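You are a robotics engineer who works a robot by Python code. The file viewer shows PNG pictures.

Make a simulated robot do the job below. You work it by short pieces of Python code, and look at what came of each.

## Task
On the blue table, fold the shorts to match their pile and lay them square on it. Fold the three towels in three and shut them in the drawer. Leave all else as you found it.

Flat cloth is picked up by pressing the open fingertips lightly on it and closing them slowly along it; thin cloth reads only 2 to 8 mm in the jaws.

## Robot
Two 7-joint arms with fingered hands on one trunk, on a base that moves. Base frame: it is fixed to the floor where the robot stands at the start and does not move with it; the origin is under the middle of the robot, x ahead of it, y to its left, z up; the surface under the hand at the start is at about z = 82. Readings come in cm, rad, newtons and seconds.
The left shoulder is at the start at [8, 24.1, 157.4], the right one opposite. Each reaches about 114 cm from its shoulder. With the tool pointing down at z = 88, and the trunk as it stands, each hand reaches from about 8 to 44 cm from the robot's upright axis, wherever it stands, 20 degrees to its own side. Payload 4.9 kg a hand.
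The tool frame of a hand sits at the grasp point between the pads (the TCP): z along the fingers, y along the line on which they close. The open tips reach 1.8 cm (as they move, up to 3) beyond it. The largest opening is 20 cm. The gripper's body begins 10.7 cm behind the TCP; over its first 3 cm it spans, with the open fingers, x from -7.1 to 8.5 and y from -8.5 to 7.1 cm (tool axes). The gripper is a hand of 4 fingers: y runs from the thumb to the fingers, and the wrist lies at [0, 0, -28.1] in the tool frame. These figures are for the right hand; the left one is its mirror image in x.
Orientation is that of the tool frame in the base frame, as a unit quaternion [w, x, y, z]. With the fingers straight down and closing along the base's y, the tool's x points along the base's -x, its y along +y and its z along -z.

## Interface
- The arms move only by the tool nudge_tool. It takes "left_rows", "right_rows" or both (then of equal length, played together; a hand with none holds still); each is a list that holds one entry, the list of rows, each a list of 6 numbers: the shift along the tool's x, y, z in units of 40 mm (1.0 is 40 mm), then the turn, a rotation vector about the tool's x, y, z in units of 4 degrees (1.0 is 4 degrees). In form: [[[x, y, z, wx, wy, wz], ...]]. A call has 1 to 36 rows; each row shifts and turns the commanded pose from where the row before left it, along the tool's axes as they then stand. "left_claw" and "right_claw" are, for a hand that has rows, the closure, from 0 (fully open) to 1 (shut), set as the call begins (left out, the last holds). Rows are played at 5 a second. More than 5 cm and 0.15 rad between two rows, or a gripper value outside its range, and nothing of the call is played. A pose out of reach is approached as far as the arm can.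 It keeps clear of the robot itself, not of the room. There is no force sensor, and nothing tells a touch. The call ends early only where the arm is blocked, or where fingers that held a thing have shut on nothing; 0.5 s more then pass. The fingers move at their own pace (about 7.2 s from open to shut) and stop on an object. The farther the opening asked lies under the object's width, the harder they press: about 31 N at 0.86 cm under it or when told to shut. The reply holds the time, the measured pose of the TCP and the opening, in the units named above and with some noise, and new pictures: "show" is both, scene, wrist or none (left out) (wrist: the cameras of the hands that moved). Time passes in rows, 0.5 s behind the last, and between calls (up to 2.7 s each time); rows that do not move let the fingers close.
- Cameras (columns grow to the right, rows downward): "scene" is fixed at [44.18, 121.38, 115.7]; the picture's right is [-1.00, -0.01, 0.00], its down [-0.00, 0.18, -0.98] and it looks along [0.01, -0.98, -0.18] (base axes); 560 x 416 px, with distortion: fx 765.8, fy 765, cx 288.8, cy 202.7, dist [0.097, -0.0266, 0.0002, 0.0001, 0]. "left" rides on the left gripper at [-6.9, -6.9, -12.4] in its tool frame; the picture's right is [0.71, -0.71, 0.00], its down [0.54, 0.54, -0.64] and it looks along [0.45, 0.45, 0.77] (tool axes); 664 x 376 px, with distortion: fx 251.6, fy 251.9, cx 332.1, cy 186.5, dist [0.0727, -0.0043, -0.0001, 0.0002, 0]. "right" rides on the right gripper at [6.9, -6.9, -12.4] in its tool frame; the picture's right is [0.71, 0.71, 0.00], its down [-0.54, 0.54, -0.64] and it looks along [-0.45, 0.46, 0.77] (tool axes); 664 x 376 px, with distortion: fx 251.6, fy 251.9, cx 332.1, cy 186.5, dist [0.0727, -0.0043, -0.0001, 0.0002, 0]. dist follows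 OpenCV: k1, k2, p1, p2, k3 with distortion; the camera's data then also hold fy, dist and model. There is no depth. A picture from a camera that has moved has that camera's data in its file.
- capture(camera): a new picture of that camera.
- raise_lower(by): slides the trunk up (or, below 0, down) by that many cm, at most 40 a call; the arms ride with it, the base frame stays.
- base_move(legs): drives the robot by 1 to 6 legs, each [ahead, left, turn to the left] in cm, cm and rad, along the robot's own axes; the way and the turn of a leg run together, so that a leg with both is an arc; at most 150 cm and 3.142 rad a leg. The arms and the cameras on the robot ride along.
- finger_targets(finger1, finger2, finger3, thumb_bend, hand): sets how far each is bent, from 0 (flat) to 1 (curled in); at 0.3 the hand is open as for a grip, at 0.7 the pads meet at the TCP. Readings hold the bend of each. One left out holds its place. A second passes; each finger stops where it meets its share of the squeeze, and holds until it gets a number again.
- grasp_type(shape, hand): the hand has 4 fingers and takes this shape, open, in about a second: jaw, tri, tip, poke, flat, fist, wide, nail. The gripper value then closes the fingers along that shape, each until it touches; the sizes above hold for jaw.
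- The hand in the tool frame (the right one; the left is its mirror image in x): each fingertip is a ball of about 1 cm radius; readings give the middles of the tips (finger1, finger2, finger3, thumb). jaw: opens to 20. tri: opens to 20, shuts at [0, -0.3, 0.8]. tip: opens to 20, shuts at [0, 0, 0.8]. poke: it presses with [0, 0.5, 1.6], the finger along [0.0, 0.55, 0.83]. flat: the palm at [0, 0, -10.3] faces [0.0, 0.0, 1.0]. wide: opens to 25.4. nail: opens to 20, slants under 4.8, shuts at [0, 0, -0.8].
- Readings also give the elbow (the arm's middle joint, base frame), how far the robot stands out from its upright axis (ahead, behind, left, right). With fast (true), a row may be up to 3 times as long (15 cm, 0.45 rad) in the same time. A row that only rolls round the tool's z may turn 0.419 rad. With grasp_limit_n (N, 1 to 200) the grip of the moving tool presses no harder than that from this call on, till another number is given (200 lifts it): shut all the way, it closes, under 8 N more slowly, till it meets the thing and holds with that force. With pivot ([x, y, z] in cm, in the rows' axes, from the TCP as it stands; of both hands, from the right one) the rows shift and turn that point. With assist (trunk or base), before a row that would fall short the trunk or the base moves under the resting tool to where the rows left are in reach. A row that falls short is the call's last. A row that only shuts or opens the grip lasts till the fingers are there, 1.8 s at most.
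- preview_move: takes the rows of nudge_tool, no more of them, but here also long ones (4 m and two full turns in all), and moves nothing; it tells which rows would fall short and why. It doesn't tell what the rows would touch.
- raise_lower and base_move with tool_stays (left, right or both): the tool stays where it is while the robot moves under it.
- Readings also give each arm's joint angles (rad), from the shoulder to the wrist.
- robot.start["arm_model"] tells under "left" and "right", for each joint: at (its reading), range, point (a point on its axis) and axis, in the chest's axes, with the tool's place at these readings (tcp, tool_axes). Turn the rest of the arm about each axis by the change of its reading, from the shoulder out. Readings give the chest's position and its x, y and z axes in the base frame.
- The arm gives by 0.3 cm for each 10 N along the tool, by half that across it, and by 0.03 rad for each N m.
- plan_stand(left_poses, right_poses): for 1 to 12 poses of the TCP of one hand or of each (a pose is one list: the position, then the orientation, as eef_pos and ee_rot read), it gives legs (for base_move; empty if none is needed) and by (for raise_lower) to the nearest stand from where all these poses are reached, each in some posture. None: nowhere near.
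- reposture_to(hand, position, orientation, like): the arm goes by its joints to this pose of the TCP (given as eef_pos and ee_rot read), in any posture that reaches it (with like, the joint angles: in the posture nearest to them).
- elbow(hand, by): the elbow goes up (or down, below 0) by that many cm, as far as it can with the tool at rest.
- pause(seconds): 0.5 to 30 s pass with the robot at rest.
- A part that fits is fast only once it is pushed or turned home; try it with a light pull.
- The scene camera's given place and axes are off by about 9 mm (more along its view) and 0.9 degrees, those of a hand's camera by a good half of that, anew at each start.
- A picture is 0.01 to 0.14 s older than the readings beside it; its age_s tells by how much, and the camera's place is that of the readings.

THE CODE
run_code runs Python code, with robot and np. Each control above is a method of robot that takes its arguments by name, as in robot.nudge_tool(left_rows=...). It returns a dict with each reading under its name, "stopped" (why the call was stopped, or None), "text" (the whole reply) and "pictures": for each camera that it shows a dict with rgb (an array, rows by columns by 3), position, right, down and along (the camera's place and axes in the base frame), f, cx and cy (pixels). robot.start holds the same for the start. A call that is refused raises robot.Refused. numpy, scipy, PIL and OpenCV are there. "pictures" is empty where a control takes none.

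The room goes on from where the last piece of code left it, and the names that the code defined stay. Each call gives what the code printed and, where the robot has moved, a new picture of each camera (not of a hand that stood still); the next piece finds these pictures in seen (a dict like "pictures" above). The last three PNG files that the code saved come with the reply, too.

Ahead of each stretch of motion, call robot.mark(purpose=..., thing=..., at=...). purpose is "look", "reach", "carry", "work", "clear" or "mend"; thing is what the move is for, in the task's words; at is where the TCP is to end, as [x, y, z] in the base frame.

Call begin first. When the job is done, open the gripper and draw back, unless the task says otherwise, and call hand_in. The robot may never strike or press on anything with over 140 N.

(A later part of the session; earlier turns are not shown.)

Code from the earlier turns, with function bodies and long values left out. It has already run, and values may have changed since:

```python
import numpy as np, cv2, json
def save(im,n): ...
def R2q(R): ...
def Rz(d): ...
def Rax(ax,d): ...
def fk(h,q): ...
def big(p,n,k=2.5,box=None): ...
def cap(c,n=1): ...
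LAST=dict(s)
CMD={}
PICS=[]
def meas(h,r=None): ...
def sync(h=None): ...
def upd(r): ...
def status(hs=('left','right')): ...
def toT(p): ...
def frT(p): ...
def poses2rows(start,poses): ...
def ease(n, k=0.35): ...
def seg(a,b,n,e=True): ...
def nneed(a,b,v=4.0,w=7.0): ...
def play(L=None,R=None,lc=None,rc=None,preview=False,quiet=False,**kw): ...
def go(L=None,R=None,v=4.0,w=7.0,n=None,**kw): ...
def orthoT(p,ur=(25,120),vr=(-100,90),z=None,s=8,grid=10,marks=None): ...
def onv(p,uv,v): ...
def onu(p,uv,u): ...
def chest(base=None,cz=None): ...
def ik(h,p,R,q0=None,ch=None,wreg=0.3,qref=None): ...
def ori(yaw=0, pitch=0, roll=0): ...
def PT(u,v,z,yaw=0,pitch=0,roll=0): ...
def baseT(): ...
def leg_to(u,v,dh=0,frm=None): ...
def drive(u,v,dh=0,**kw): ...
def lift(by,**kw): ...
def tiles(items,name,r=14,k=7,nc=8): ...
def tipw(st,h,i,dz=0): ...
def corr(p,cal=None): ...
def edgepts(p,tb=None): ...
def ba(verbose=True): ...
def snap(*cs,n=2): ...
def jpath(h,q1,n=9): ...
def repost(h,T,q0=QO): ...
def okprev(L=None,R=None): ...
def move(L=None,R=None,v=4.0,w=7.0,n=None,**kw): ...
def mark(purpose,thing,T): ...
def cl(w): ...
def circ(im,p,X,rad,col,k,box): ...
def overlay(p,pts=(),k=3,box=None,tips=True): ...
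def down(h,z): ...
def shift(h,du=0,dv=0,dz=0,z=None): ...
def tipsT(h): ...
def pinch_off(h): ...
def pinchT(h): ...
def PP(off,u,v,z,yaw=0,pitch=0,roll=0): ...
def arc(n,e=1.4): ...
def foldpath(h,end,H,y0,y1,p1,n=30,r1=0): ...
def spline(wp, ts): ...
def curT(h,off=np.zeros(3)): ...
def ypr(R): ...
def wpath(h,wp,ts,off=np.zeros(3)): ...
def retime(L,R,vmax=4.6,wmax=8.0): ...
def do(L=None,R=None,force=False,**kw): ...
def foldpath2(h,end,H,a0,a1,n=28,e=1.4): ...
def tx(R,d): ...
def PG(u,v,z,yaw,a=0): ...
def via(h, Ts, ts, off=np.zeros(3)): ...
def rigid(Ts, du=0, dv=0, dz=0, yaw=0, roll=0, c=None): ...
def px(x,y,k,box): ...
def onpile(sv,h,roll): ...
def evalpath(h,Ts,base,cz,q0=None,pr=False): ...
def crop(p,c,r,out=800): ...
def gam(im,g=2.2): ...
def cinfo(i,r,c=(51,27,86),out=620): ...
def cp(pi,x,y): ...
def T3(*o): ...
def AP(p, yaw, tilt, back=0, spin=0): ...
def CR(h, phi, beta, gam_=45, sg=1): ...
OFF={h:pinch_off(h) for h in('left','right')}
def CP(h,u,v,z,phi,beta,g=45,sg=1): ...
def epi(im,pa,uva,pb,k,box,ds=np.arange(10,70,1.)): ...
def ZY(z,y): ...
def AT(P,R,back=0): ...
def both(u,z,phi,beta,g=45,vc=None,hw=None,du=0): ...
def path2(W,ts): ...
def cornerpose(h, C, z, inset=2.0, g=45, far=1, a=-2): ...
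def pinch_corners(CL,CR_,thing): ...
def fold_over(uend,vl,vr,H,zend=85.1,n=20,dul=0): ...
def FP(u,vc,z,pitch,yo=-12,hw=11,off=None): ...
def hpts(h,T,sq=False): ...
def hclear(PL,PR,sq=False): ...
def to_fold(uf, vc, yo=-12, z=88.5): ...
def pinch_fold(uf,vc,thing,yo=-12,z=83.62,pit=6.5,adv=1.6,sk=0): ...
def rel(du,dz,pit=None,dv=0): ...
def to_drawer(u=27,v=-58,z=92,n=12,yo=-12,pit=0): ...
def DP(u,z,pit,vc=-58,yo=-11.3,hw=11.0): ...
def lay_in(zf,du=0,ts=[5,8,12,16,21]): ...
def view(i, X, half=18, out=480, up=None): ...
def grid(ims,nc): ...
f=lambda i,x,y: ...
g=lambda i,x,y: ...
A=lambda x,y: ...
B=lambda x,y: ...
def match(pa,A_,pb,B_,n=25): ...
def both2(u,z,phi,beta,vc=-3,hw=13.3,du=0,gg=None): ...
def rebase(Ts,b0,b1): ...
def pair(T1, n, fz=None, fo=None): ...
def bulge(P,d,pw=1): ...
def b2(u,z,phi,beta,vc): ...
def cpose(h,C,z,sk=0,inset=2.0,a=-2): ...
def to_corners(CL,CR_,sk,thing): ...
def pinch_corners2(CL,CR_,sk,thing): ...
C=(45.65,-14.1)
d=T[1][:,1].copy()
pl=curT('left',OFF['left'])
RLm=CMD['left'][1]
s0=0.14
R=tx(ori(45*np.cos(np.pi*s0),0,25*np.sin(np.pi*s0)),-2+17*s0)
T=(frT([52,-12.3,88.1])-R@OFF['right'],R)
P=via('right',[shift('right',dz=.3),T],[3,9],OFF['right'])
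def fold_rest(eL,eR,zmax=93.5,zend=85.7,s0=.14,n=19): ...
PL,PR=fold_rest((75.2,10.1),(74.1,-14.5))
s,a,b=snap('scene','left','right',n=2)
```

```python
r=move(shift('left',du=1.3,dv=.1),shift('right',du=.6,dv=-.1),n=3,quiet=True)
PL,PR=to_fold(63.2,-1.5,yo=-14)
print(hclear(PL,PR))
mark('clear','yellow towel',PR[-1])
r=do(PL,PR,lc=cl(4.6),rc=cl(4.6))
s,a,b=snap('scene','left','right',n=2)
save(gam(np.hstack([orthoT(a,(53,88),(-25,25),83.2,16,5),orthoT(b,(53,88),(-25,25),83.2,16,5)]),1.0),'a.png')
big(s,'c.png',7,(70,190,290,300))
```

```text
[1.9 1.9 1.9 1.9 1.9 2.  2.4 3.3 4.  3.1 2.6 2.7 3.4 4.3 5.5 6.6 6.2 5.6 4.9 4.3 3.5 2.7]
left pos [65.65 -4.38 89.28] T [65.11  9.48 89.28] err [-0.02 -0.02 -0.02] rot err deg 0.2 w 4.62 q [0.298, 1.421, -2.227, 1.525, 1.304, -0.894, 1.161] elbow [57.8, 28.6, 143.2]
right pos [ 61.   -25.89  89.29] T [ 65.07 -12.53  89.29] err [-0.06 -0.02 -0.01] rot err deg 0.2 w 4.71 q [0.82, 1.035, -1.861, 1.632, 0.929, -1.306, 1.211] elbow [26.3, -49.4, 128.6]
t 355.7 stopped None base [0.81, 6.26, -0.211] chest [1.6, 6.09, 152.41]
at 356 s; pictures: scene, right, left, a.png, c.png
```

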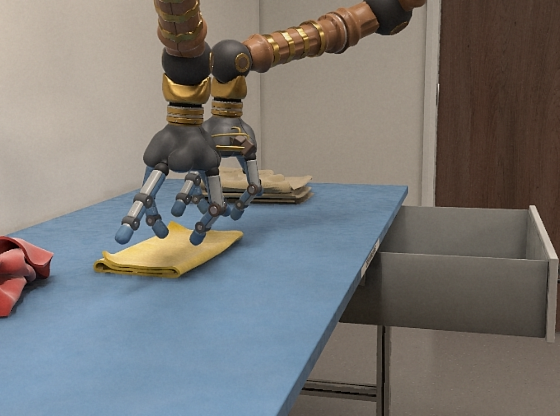

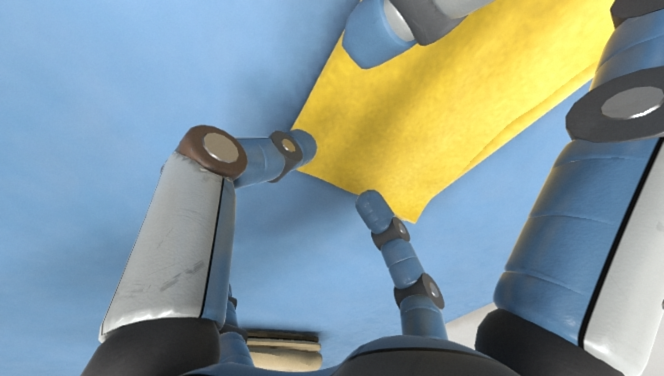

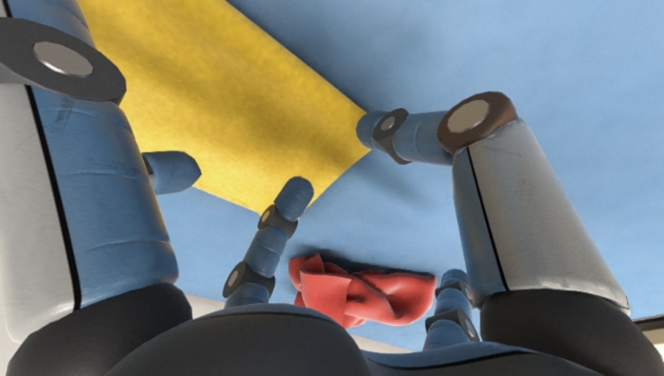

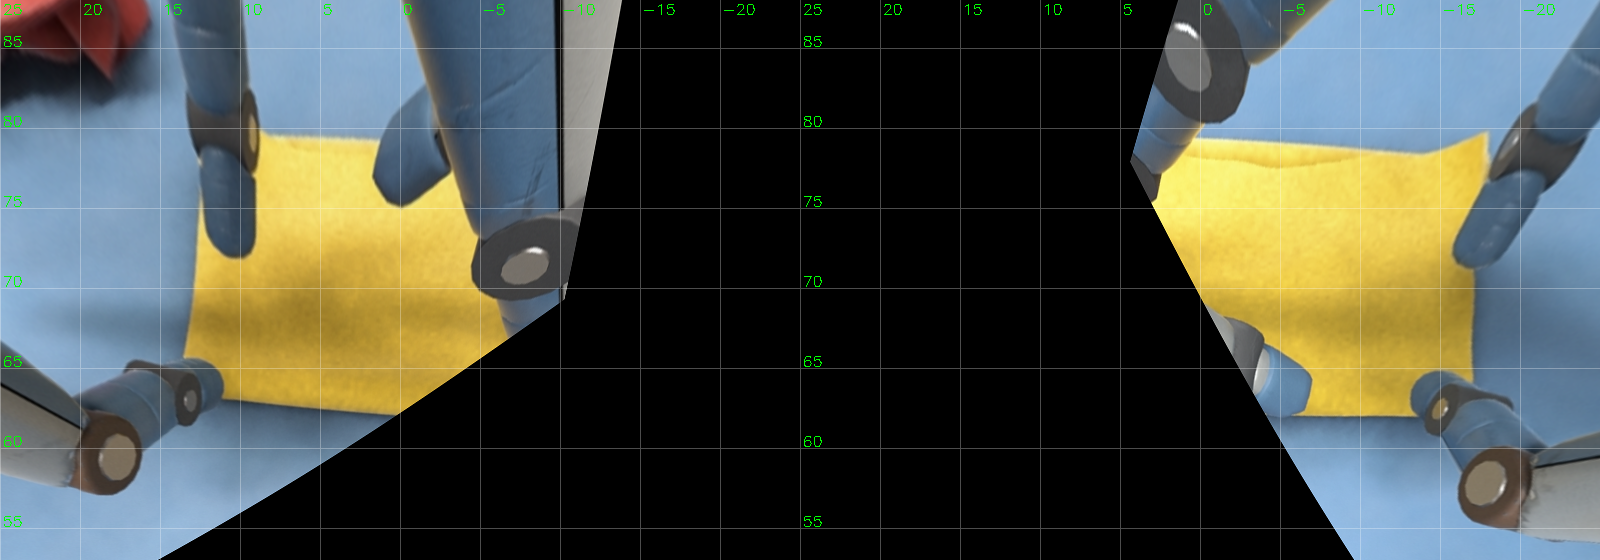

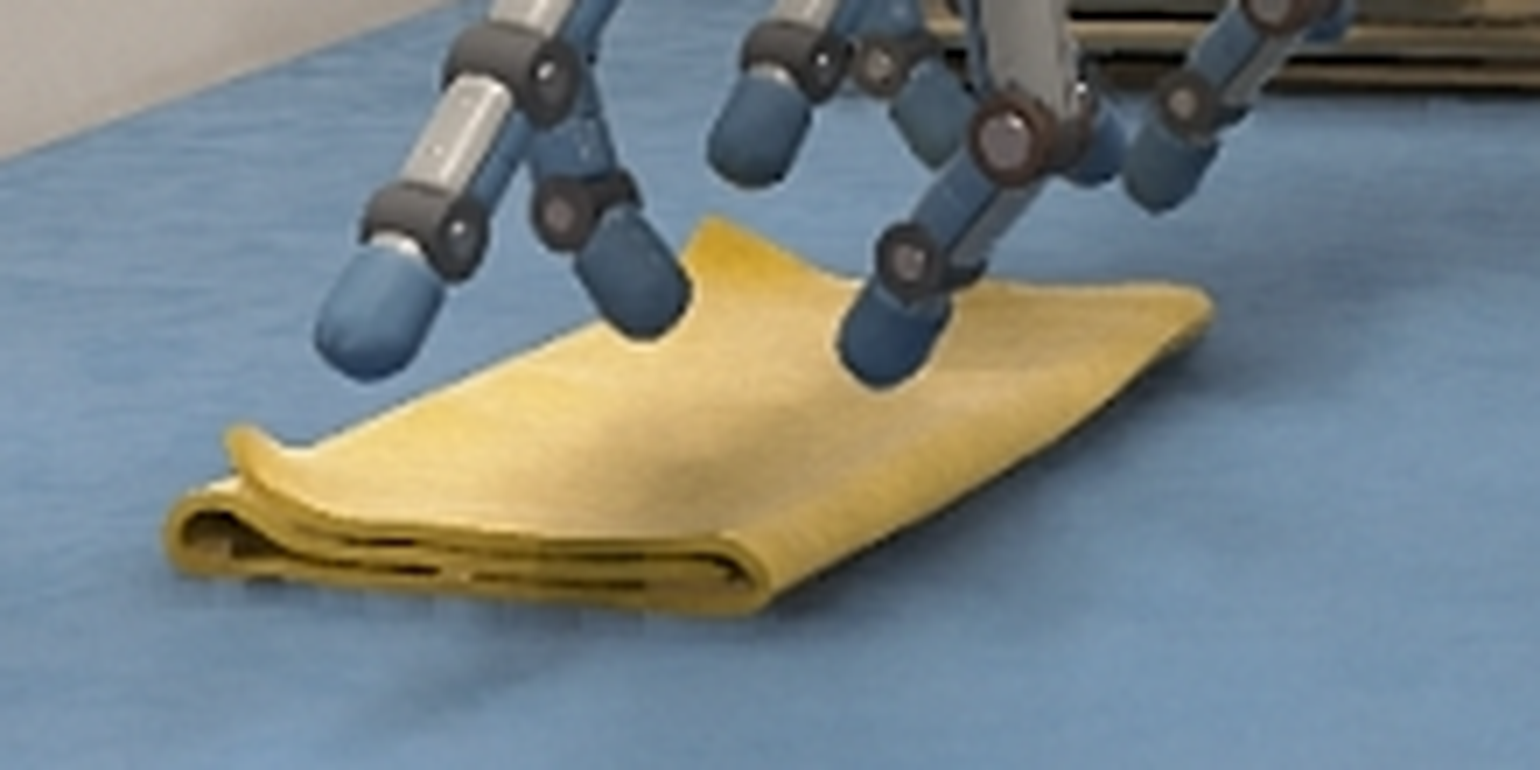

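```python
def pinch_fold(uf,vc,thing,yo=-12,z=83.58,pit=6,w=5.6,sk=0):
    TL,TR=FP(uf-1.3+(w/2+1)*.97,vc,z,pit,yo)
    TL=(TL[0]+frT([sk,0,0]),TL[1]);TR=(TR[0]-frT([sk,0,0]),TR[1])
    mark('reach',thing,TR)
    r=move(TL,TR,n=7,quiet=True,lc=cl(w),rc=cl(w)); print(tipsT('left'),tipsT('right'))
    adv=w/2-.55; n=int(round(adv/.28))
    P=[seg(T,(T[0]+T[1][:,1]*adv,T[1]),n,False) for T in(TL,TR)]
    r=play(P[0]+[P[0][-1]]*4,P[1]+[P[1][-1]]*4,lc=1,rc=1)
    print(tipsT('left'),tipsT('right'))
    for h in OFF: OFF[h]=pinch_off(h)
pinch_fold(62.55,-1.6,'yellow towel',yo=-14.5,sk=.5)
s,a,b=snap('scene','left','right',n=2)
save(np.hstack([overlay(a,[],3,(200,50,480,260),False),overlay(b,[],3,(184,50,464,260),False)]),'b.png')
big(s,'c.png',7,(70,190,290,300))
```

```text
[[69.02, 8.46, 83.98], [61.73, 10.33, 83.32]] [[68.16, -13.48, 84.1], [60.72, -11.62, 83.33]]
left pos [67.82 -5.59 84.67] T [67.49  8.75 84.67] err [-0.05 -0.08  0.07] rot err deg 0.3 w 0.46 q [0.269, 1.297, -2.178, 1.353, 1.264, -0.902, 1.058] elbow [56.4, 27.1, 138.1]
right pos [ 62.24 -26.82  84.64] T [ 66.48 -13.18  84.64] err [-0.04 -0.01  0.04] rot err deg 0.3 w 0.32 q [0.796, 0.988, -1.878, 1.513, 0.883, -1.215, 1.176] elbow [26.4, -47.8, 126.8]
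t 360.4 stopped None base [0.81, 6.26, -0.211] chest [1.57, 6.08, 152.44]
[[68.94, 8.5, 84.03], [66.5, 8.97, 83.7]] [[67.94, -13.52, 83.95], [65.63, -12.96, 83.82]]
at 360 s; pictures: scene, right, left, b.png, c.png
```

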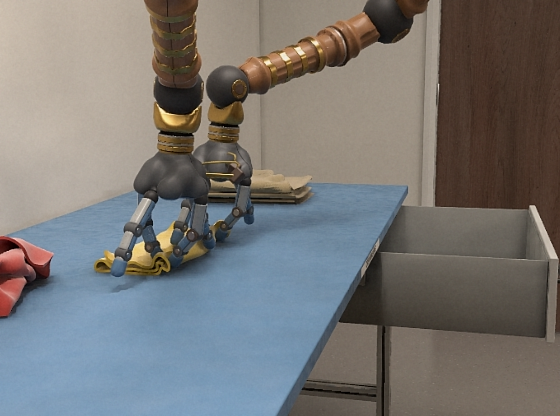

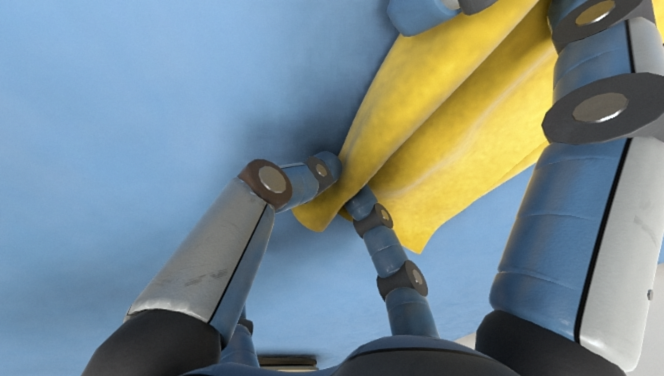

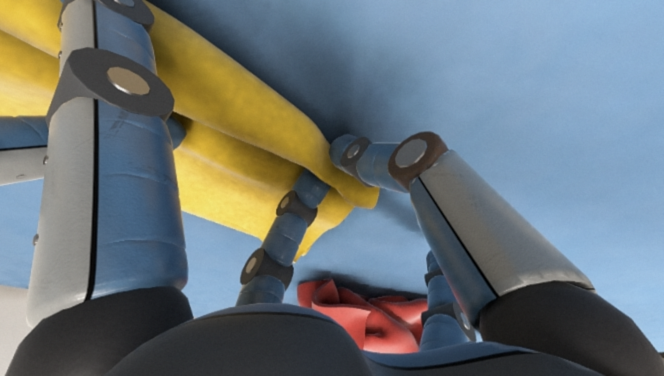

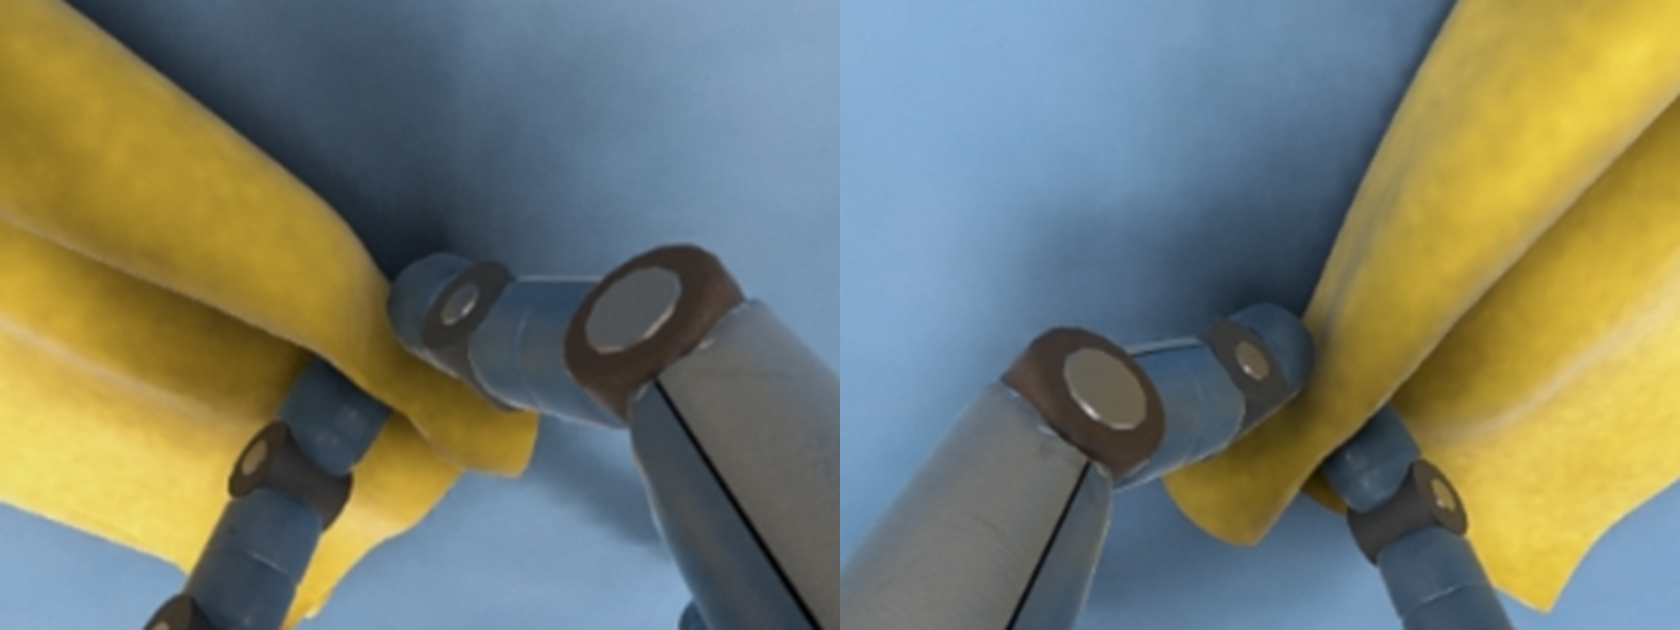

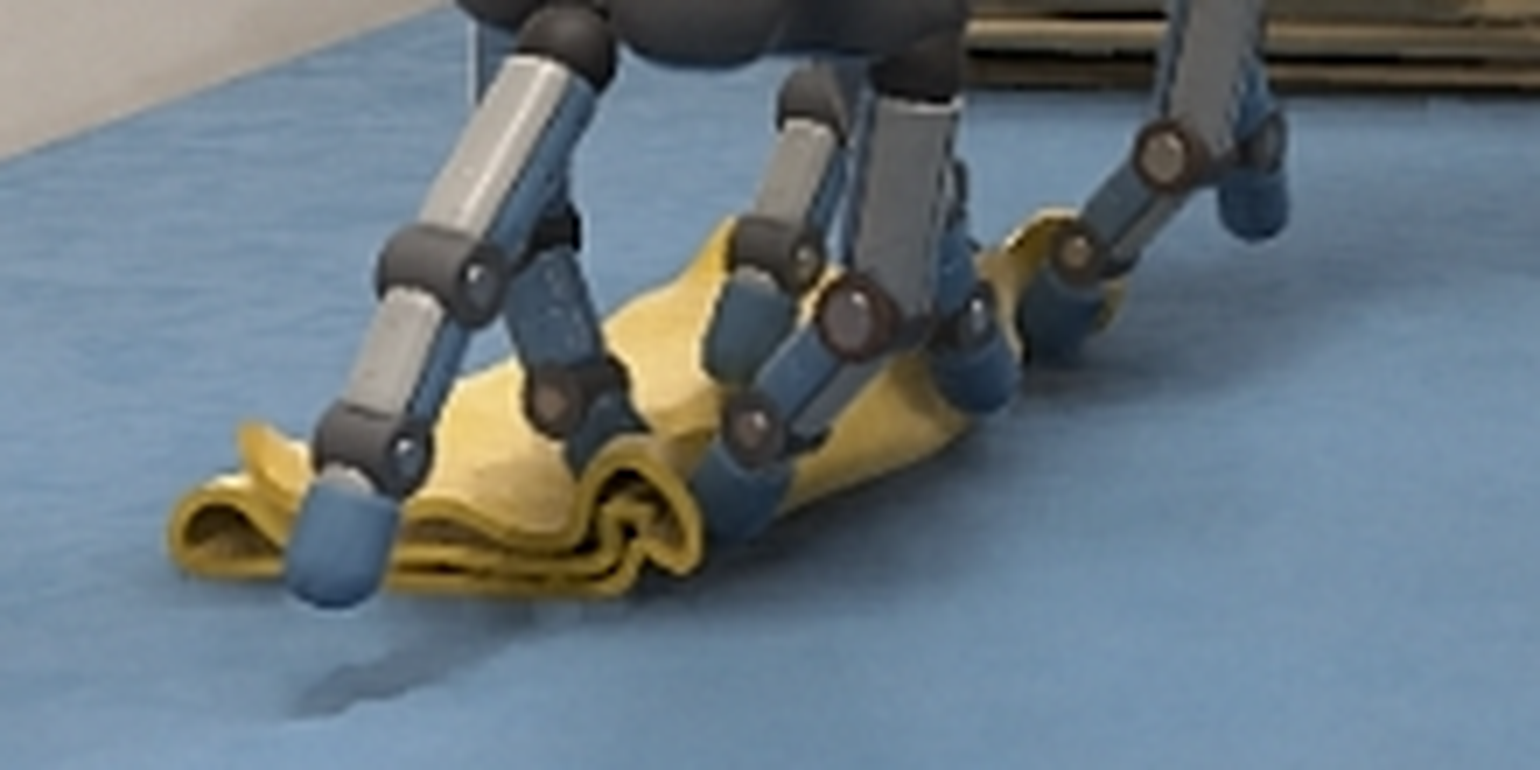

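```python
W=[rel(1.3,4,4),rel(2.5,10.5,0),rel(-6.5,18.5,0)]
PL,PR=path2(W,[6,11,17])
mark('carry','yellow towel',W[-1][1])
r=do(PL,PR)
s,a,b=snap('scene','left','right',n=2)
big(s,'c.png',5,(90,110,330,300))
```

```text
left pos [ 61.37  -4.22 103.17] T [ 60.89   8.74 103.17] err [-0.23 -0.05  0.05] rot err deg 0.4 w 0.44 q [0.393, 1.576, -2.056, 1.775, 1.464, -1.1, 1.157] elbow [58.5, 32.5, 150.8]
right pos [ 55.86 -25.39 103.2 ] T [ 59.94 -13.12 103.2 ] err [-0.15  0.08  0.07] rot err deg 0.2 w 0.32 q [0.895, 1.175, -1.759, 1.922, 1.129, -1.541, 1.319] elbow [25.4, -53.8, 134.5]
t 364.9 stopped None base [0.81, 6.26, -0.211] chest [1.56, 6.08, 152.5]
at 365 s; pictures: scene, right, left, c.png
```

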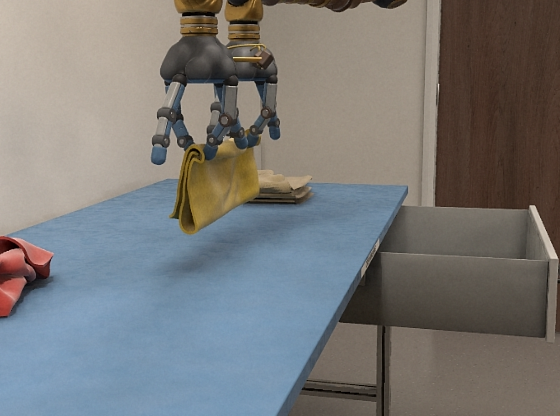

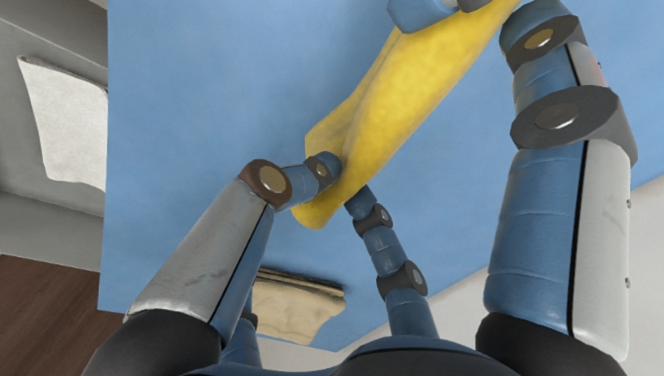

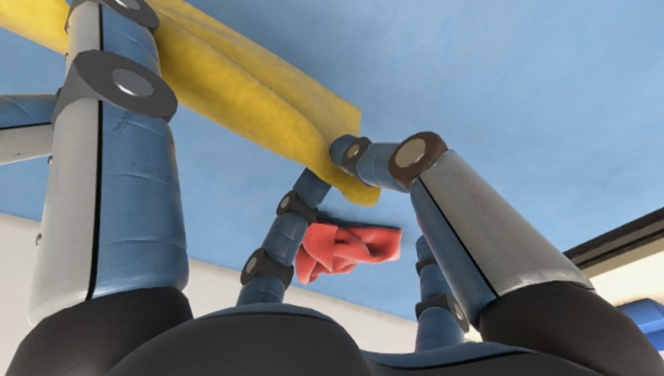

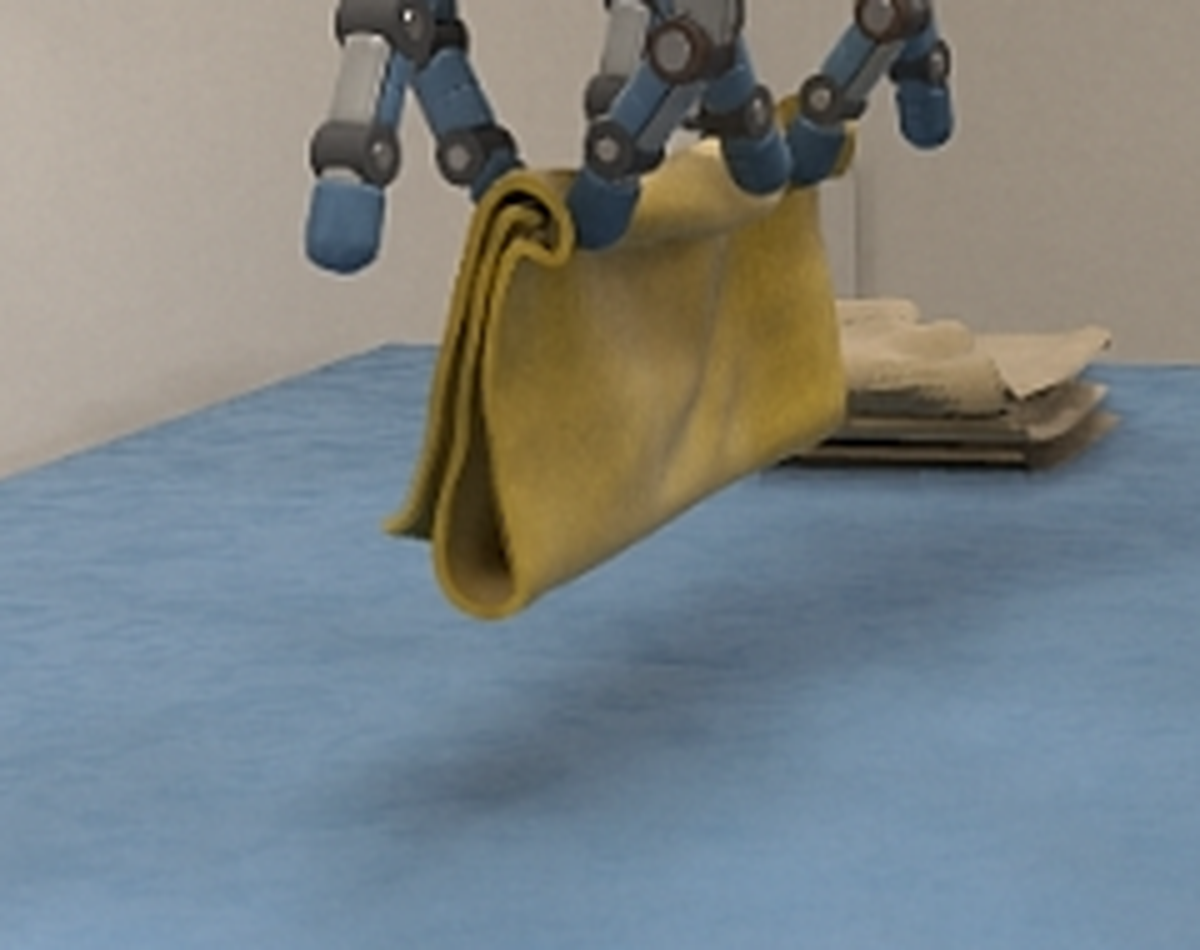

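```python
mark('carry','yellow towel',frT([19.3,-58,67]))
r=drive(0,-8,-55)
def into_drawer(zf,uend,ut,hang,vc=-58):
    T1=DP(ut-1.5,90,4,vc)
    PL,PR=pair(T1,14,lambda t:t**2.2)
    keep=dict(CMD); CMD['left'],CMD['right']=PL[-3],PR[-3]
    W=[DP(ut-.4,zf+hang+5.5,15,vc),DP(ut,zf+hang+.7,20,vc),DP(ut-.25*(ut-uend),zf+hang-2.8,20,vc),DP(ut-.62*(ut-uend),zf+5.4,20,vc),DP(uend,zf+2.4,20,vc)]
    QL,QR=path2(W,[6,9,13,17,22]); CMD.update(keep)
    return PL[:-2]+QL,PR[:-2]+QR
def wallchk(PL,PR):
    for h,P in(('left',PL),('right',PR)):
        lo=99;hi=-99
        for T in P:
            X,rr=hpts(h,T); X=np.array([toT(x) for x in X])
            m=X[:,2]-rr<78.5
            if m.any(): lo=min(lo,(X[m,0]-rr[m]).min())
            m=(X[:,2]-rr<82)&(X[:,2]+rr>78)
            if m.any(): hi=max(hi,(X[m,0]+rr[m]).max())
        print(h,round(lo,1),round(hi,1))
PL,PR=into_drawer(64.6,19.3,28.7,12)
wallchk(PL,PR); print(hclear(PL,PR,True).min(),evalpath('left',PL[::3],None,None),evalpath('right',PR[::3],None,None))
print([toT(p[0]).round(1).tolist() for p in PL[::2]])
```

```text
left pos [ 24.44 -63.43 103.14] T [ 37.19 -56.9  103.14] err [0. 0. 0.] rot err deg 0.0 w 0.41 q [0.396, 1.576, -2.056, 1.778, 1.461, -1.096, 1.157] elbow [53.0, -39.9, 150.8]
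right pos [  3.97 -70.96 103.21] T [ 18.76 -68.55 103.21] err [0. 0. 0.] rot err deg 0.0 w 0.32 q [0.894, 1.175, -1.759, 1.922, 1.129, -1.541, 1.319] elbow [-36.8, -62.3, 134.5]
t 368.3 stopped None base [-1.65, -8.02, -1.178] chest [-1.3, -8.45, 152.5]
baseT [  0.07  -8.19 -55.39]
left 4.6 33.3
right 7.1 33.3
1.6 (np.float64(0.42), np.float64(0.0)) (np.float64(0.56), np.float64(0.0))
[[36.9, -56.4, 103.1], [35.8, -54.4, 102.9], [34.4, -52.5, 102.0], [32.7, -50.7, 100.5], [31.0, -49.3, 98.2], [29.2, -48.1, 95.3], [28.2, -47.4, 91.6], [28.1, -47.1, 88.0], [28.0, -47.0, 84.5], [28.0, -47.0, 81.1], [28.3, -47.0, 78.0], [27.5, -47.0, 76.2], [25.9, -47.0, 74.5], [24.2, -47.0, 72.5], [22.4, -47.0, 70.7], [20.9, -47.0, 69.3], [19.5, -47.0, 68.2]]
at 368 s; pictures: scene, right, left
```

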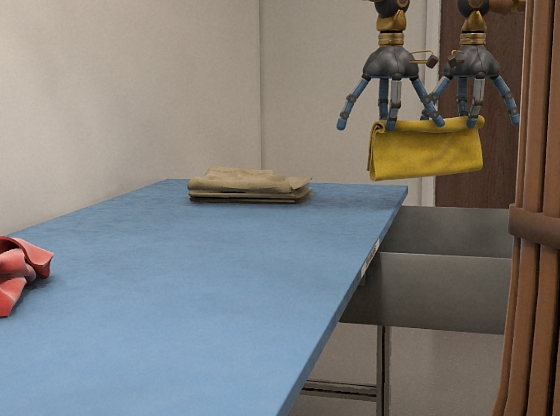

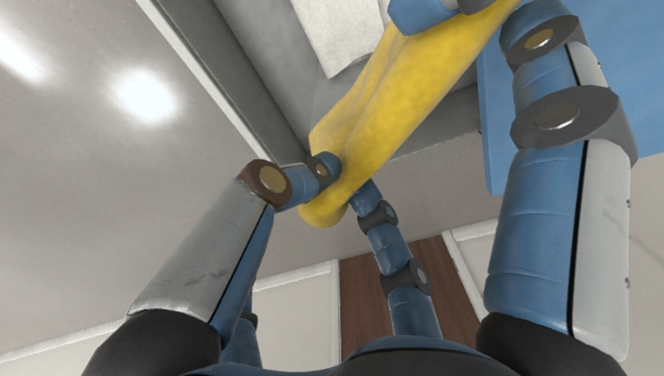

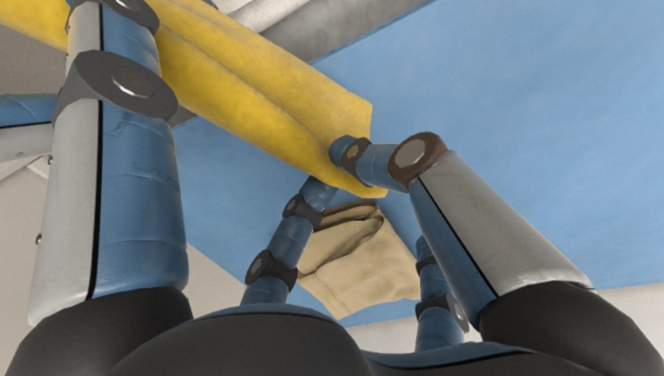

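```python
r=do(PL,PR)
s,a,b=snap('scene','left','right',n=2)
save(np.hstack([orthoT(a,(5,45),(-80,-35),66,14,5),orthoT(b,(5,45),(-80,-35),66,14,5)]),'a.png')
save(np.hstack([overlay(a,[],2.5,(150,0,500,260),False),overlay(b,[],2.5,(164,0,514,260),False)]),'b.png')
print(tipsT('left'),tipsT('right'))
```

```text
left pos [  8.59 -50.1   67.64] T [ 18.9  -47.19  67.64] err [-0.02 -0.2  -0.08] rot err deg 0.2 w 0.41 q [-0.075, 0.791, -2.049, 1.192, 0.702, -1.285, 2.536] elbow [29.8, -35.9, 119.7]
right pos [  3.98 -71.53  67.65] T [ 18.89 -69.11  67.65] err [ 0.03 -0.17 -0.01] rot err deg 0.3 w 0.3 q [0.902, 0.84, -2.133, 1.23, 1.007, -0.593, -0.072] elbow [-33.1, -53.9, 121.0]
t 376.7 stopped None base [-1.65, -8.03, -1.178] chest [-1.59, -8.39, 152.54]
[[20.38, -47.28, 67.39], [18.31, -46.99, 66.52]] [[20.54, -69.29, 67.3], [18.35, -68.93, 66.6]]
at 377 s; pictures: scene, right, left, a.png, b.png
```

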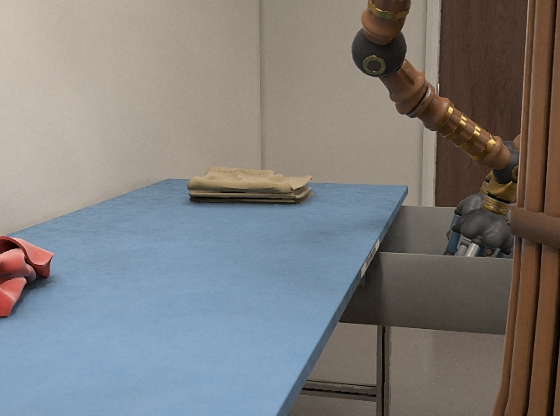

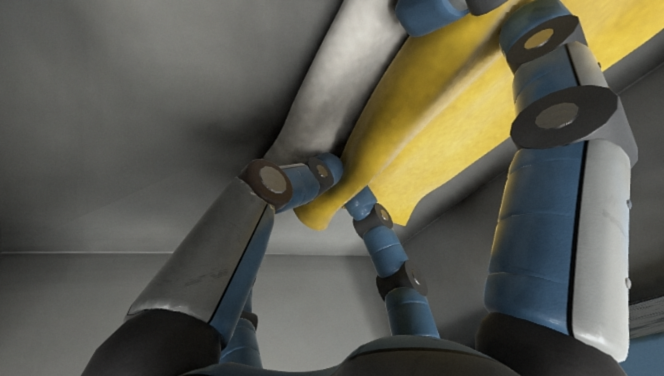

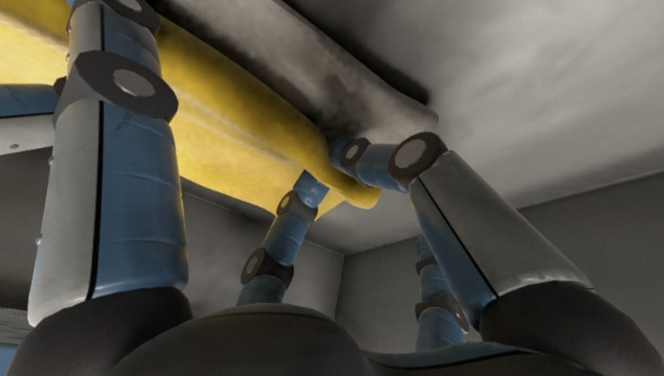

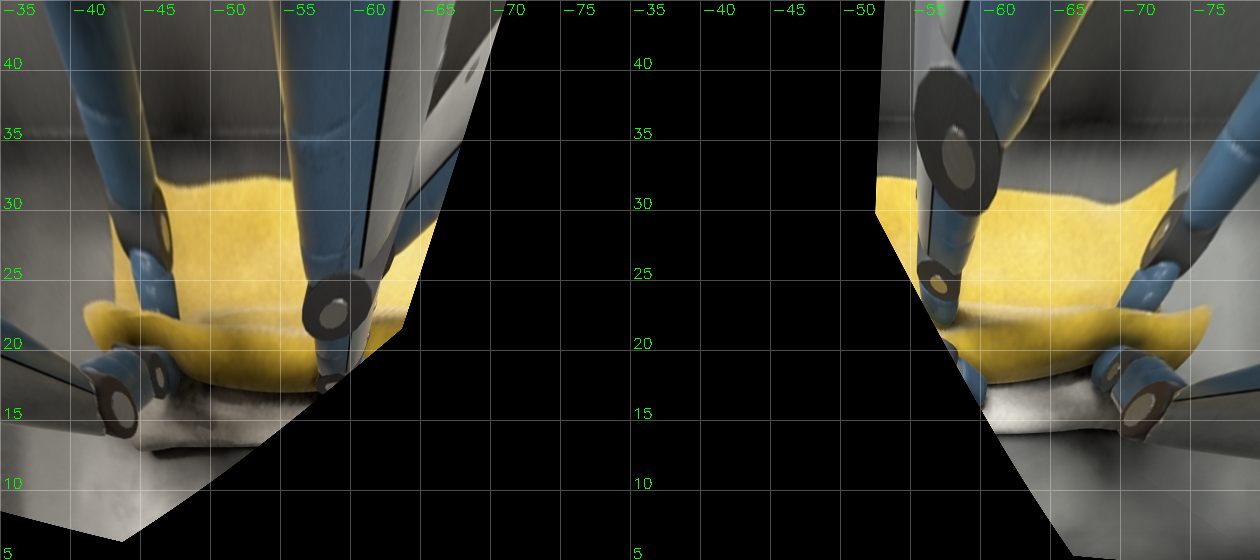

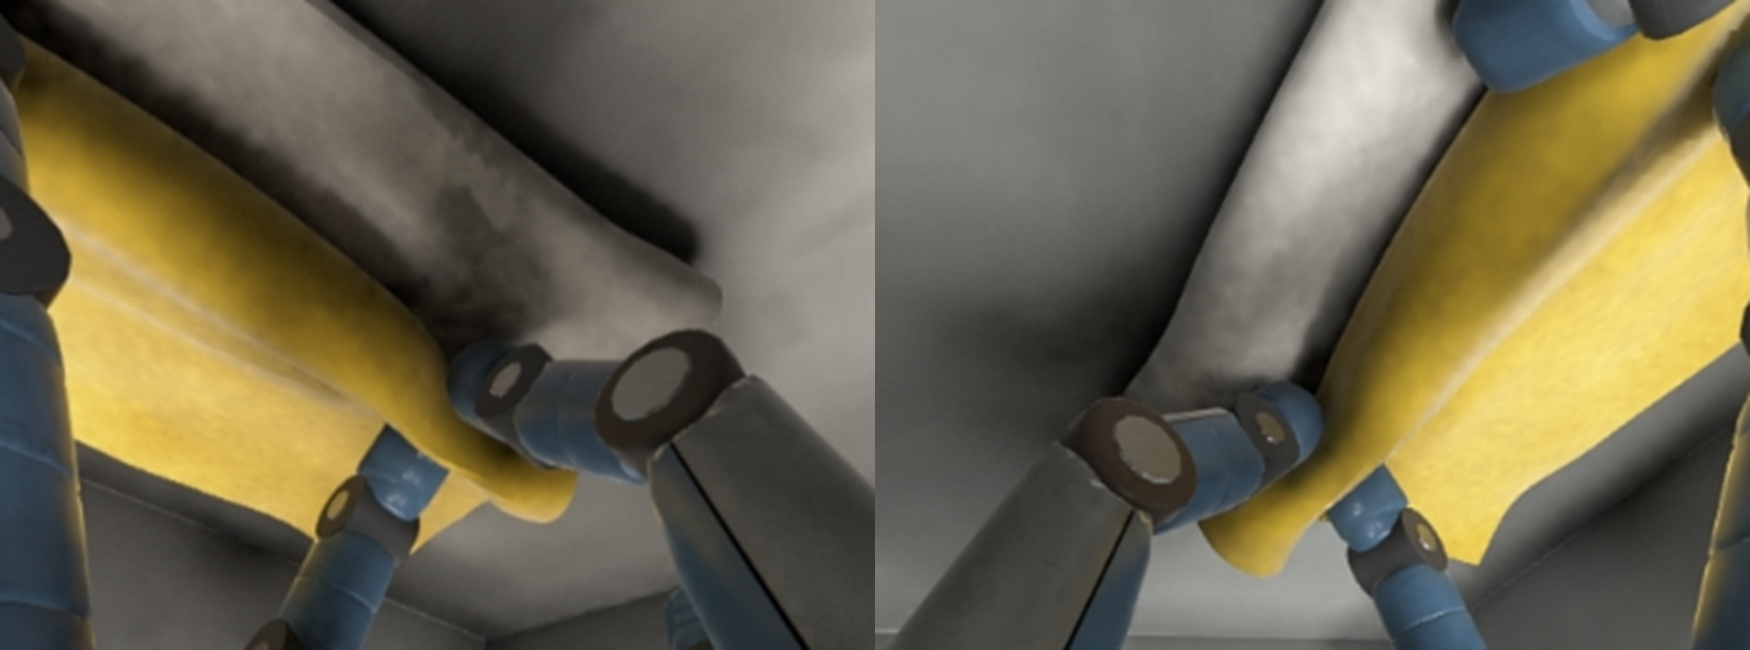

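```python
W=[rel(-1.6,1.1,16),rel(-1.8,3.8,14),rel(0,13,8),rel(2,21,0)]
PL,PR=path2(W,[7,10,14,18]); wallchk(PL,PR)
mark('clear','yellow towel',PR[-1])
r=do(PL,PR,lc=cl(5.5),rc=cl(5.5))
s,a,b=snap('scene','left','right',n=2)
save(np.hstack([orthoT(a,(5,45),(-80,-35),66,14,5),orthoT(b,(5,45),(-80,-35),66,14,5)]),'a.png')
save(np.hstack([overlay(a,[],2.5,(100,0,450,200),False),overlay(b,[],2.5,(214,0,564,200),False)]),'b.png')
```

```text
left 3.7 24.1
right 6.3 24.6
left pos [ 10.8  -50.5   88.71] T [ 21.15 -47.11  88.71] err [-0.03 -0.12 -0.12] rot err deg 0.2 w 5.54 q [0.382, 1.054, -2.03, 1.862, 0.922, -1.344, 2.449] elbow [47.7, -35.6, 128.8]
right pos [  6.11 -71.93  88.8 ] T [ 21.05 -69.05  88.8 ] err [-0.04 -0.09  0.02] rot err deg 0.2 w 5.47 q [0.761, 1.155, -1.986, 1.649, 1.089, -1.223, 0.297] elbow [-31.6, -63.3, 132.8]
t 381.5 stopped None base [-1.65, -8.03, -1.178] chest [-1.48, -8.45, 152.43]
at 382 s; pictures: scene, right, left, a.png, b.png
```

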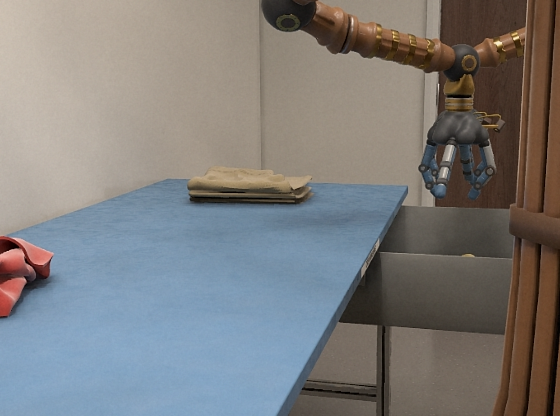

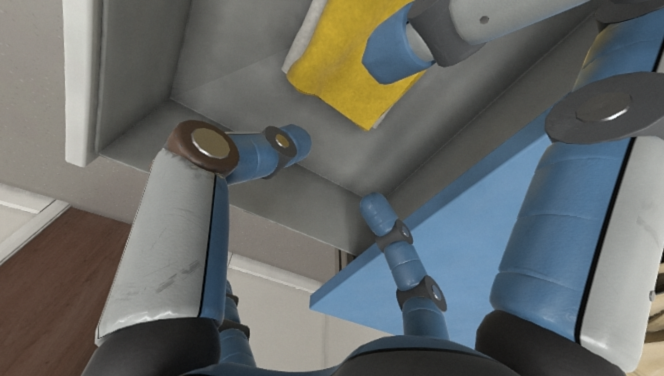

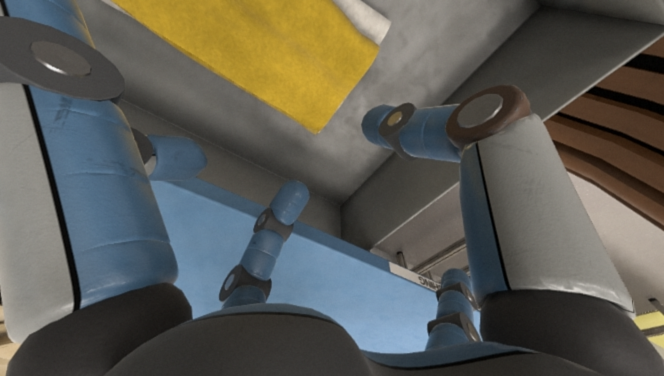

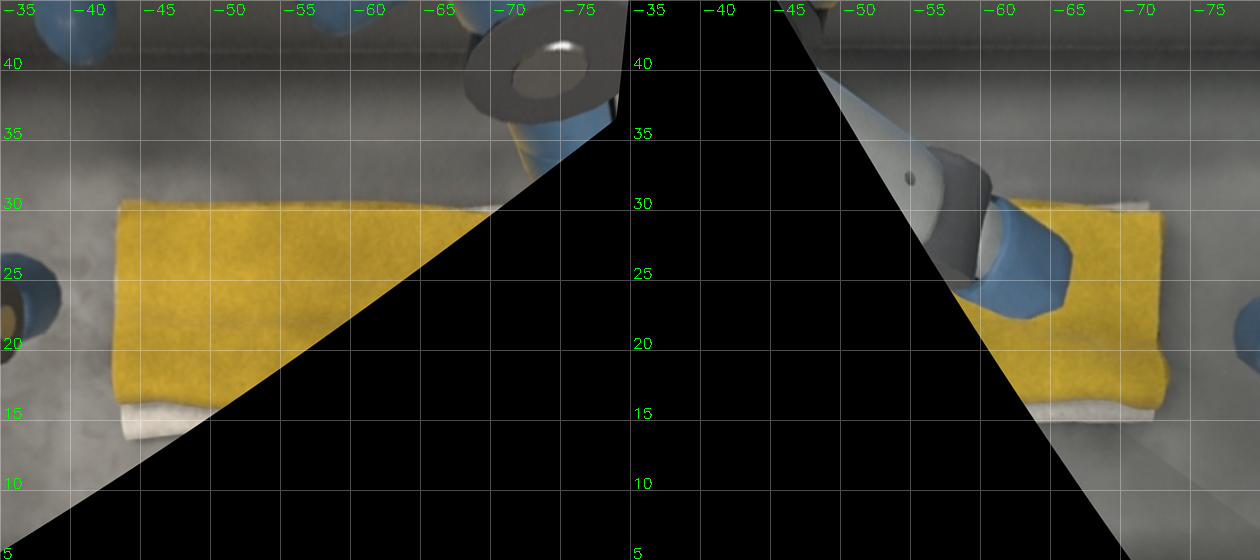

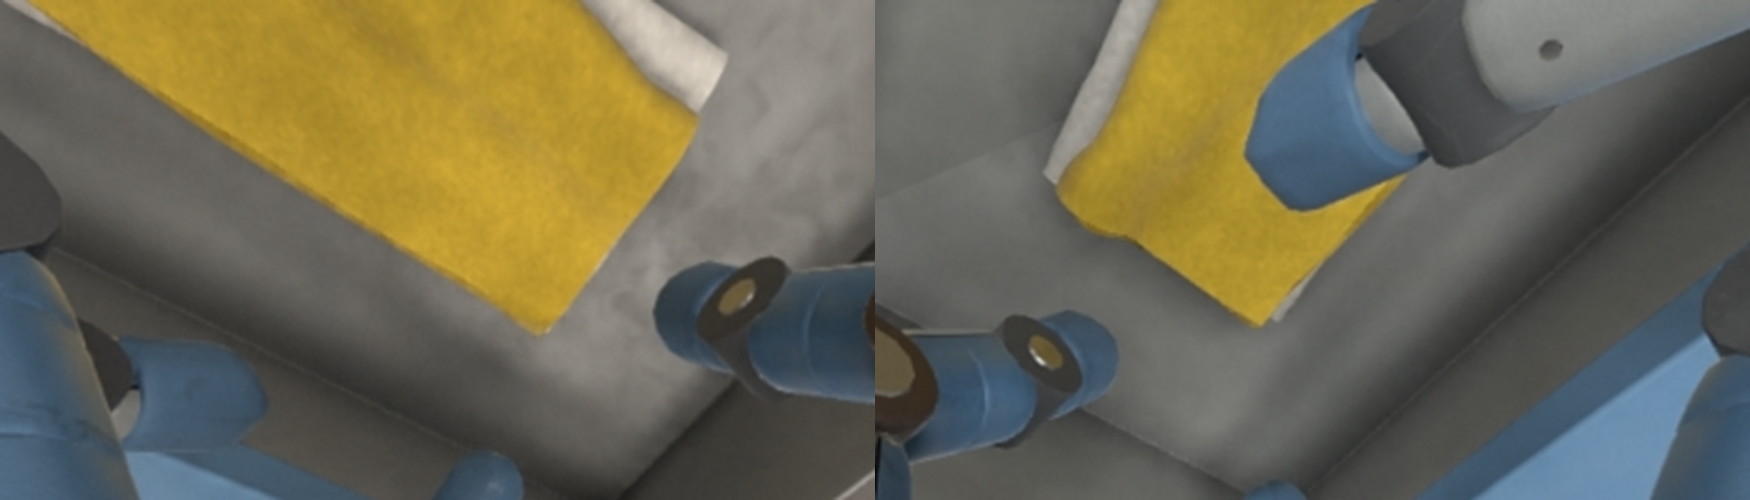

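```python
s=snap('scene',n=6)
big(s,'a.png',14,(440,240,500,270))
print(onv(s,(467.5,253.6),-72.5))
Va=view(a,frT([20,-46,66]),9,800);Vb=view(b,frT([20,-70,66]),9,800)
save(gam(np.hstack([Va[0],Vb[0]]),0.8),'b.png')
print(toT(a['position']),toT(b['position']))
```

```text
[[ 18.06546491 -72.5         68.24472647]]
[ 13.13790626 -52.30784209 101.20141909] [ 14.96679894 -60.42950668 101.33307306]
at 382 s; pictures: a.png, b.png
```

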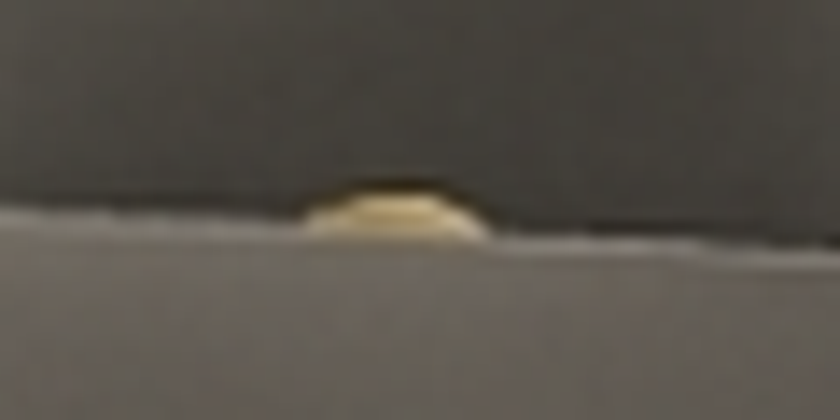

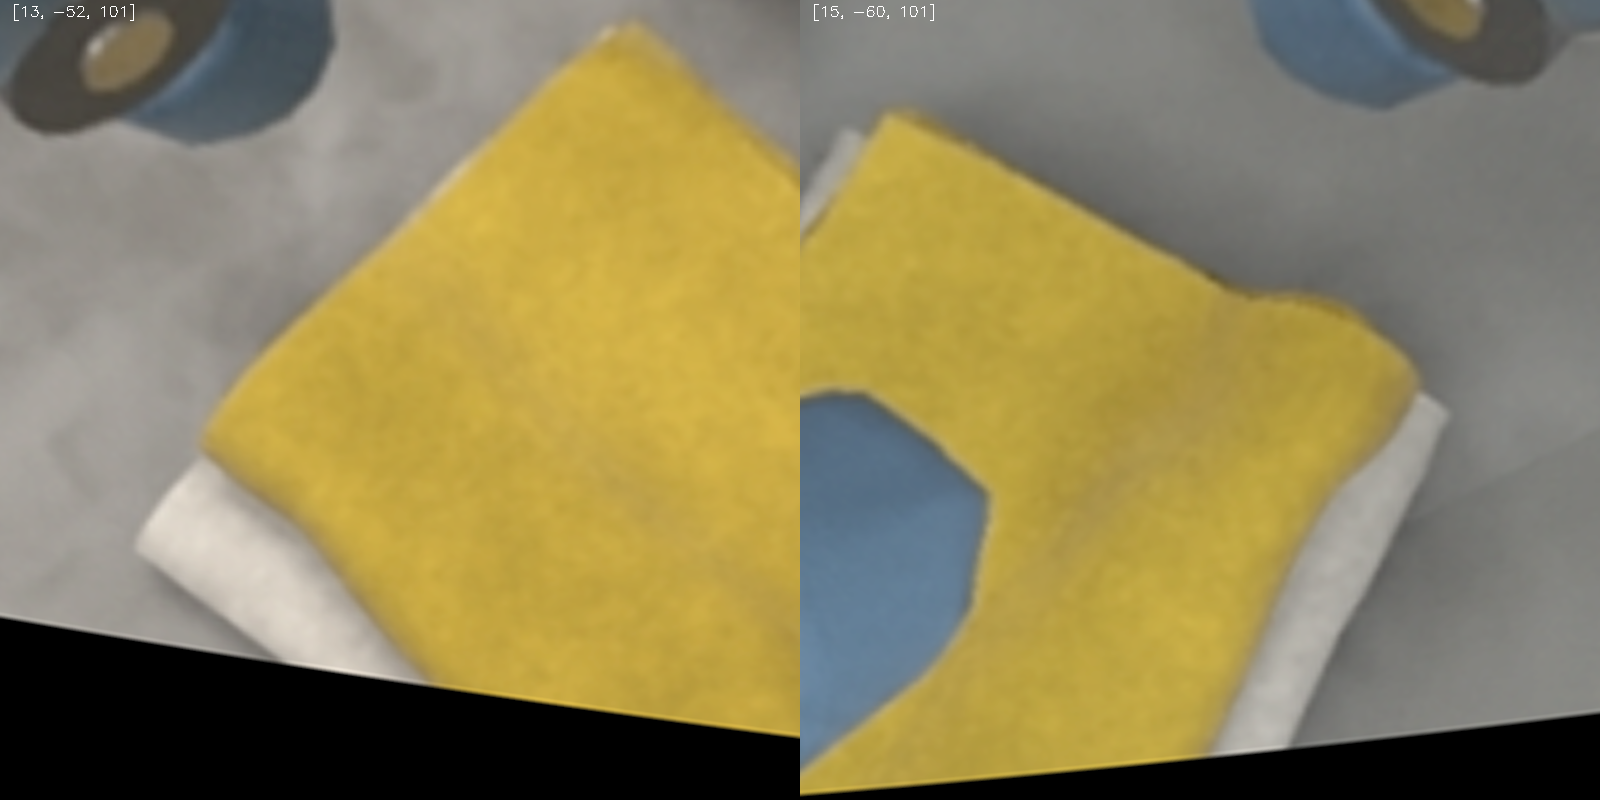

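```python
X=frT([91,28,85]); L=[];last=None
for i,p in enumerate(PICS):
    if i<160 or p['rgb'].shape[1]==560: continue
    d=X-np.array(p['position'])
    if d@np.array(p['along'])<=0: continue
    im,_=view(i,X,16,160); im=im.astype(int); red=((im[...,0]>im[...,1]*1.5)&(im[...,0]>im[...,2]*1.5)&(im[...,0]>90)).mean()
    key=toT(p['position']).round().tolist()
    if red>0.03 and key!=last: L.append((i,key,round(red,2),round(float(np.linalg.norm(d))))); last=key
for l in L: print(l)
ids=[l[0] for l in sorted(L,key=lambda l:-l[2])[:12]]
VR2={i:view(i,X,17) for i in sorted(ids)}
save(grid([v[0] for v in VR2.values()],4),'a.png')
```

```text
(167, [82.0, 74.0, 105.0], np.float64(0.09), 51)
(168, [41.0, 65.0, 99.0], np.float64(0.06), 64)
(176, [73.0, 60.0, 112.0], np.float64(0.04), 46)
(177, [55.0, 66.0, 104.0], np.float64(0.08), 55)
(179, [46.0, 30.0, 147.0], np.float64(0.19), 77)
(180, [40.0, 7.0, 147.0], np.float64(0.2), 83)
(182, [39.0, 6.0, 147.0], np.float64(0.1), 84)
(183, [39.0, -18.0, 147.0], np.float64(0.18), 93)
(185, [73.0, 6.0, 113.0], np.float64(0.15), 40)
(188, [55.0, 7.0, 94.0], np.float64(0.09), 43)
(191, [77.0, 7.0, 111.0], np.float64(0.11), 36)
(194, [54.0, 7.0, 94.0], np.float64(0.1), 43)
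(197, [39.0, 13.0, 101.0], np.float64(0.04), 56)
(203, [43.0, 14.0, 101.0], np.float64(0.03), 52)
(213, [56.0, 5.0, 101.0], np.float64(0.13), 45)
(216, [58.0, 4.0, 96.0], np.float64(0.06), 43)
(219, [52.0, 4.0, 115.0], np.float64(0.17), 55)
at 382 s; pictures: a.png
```

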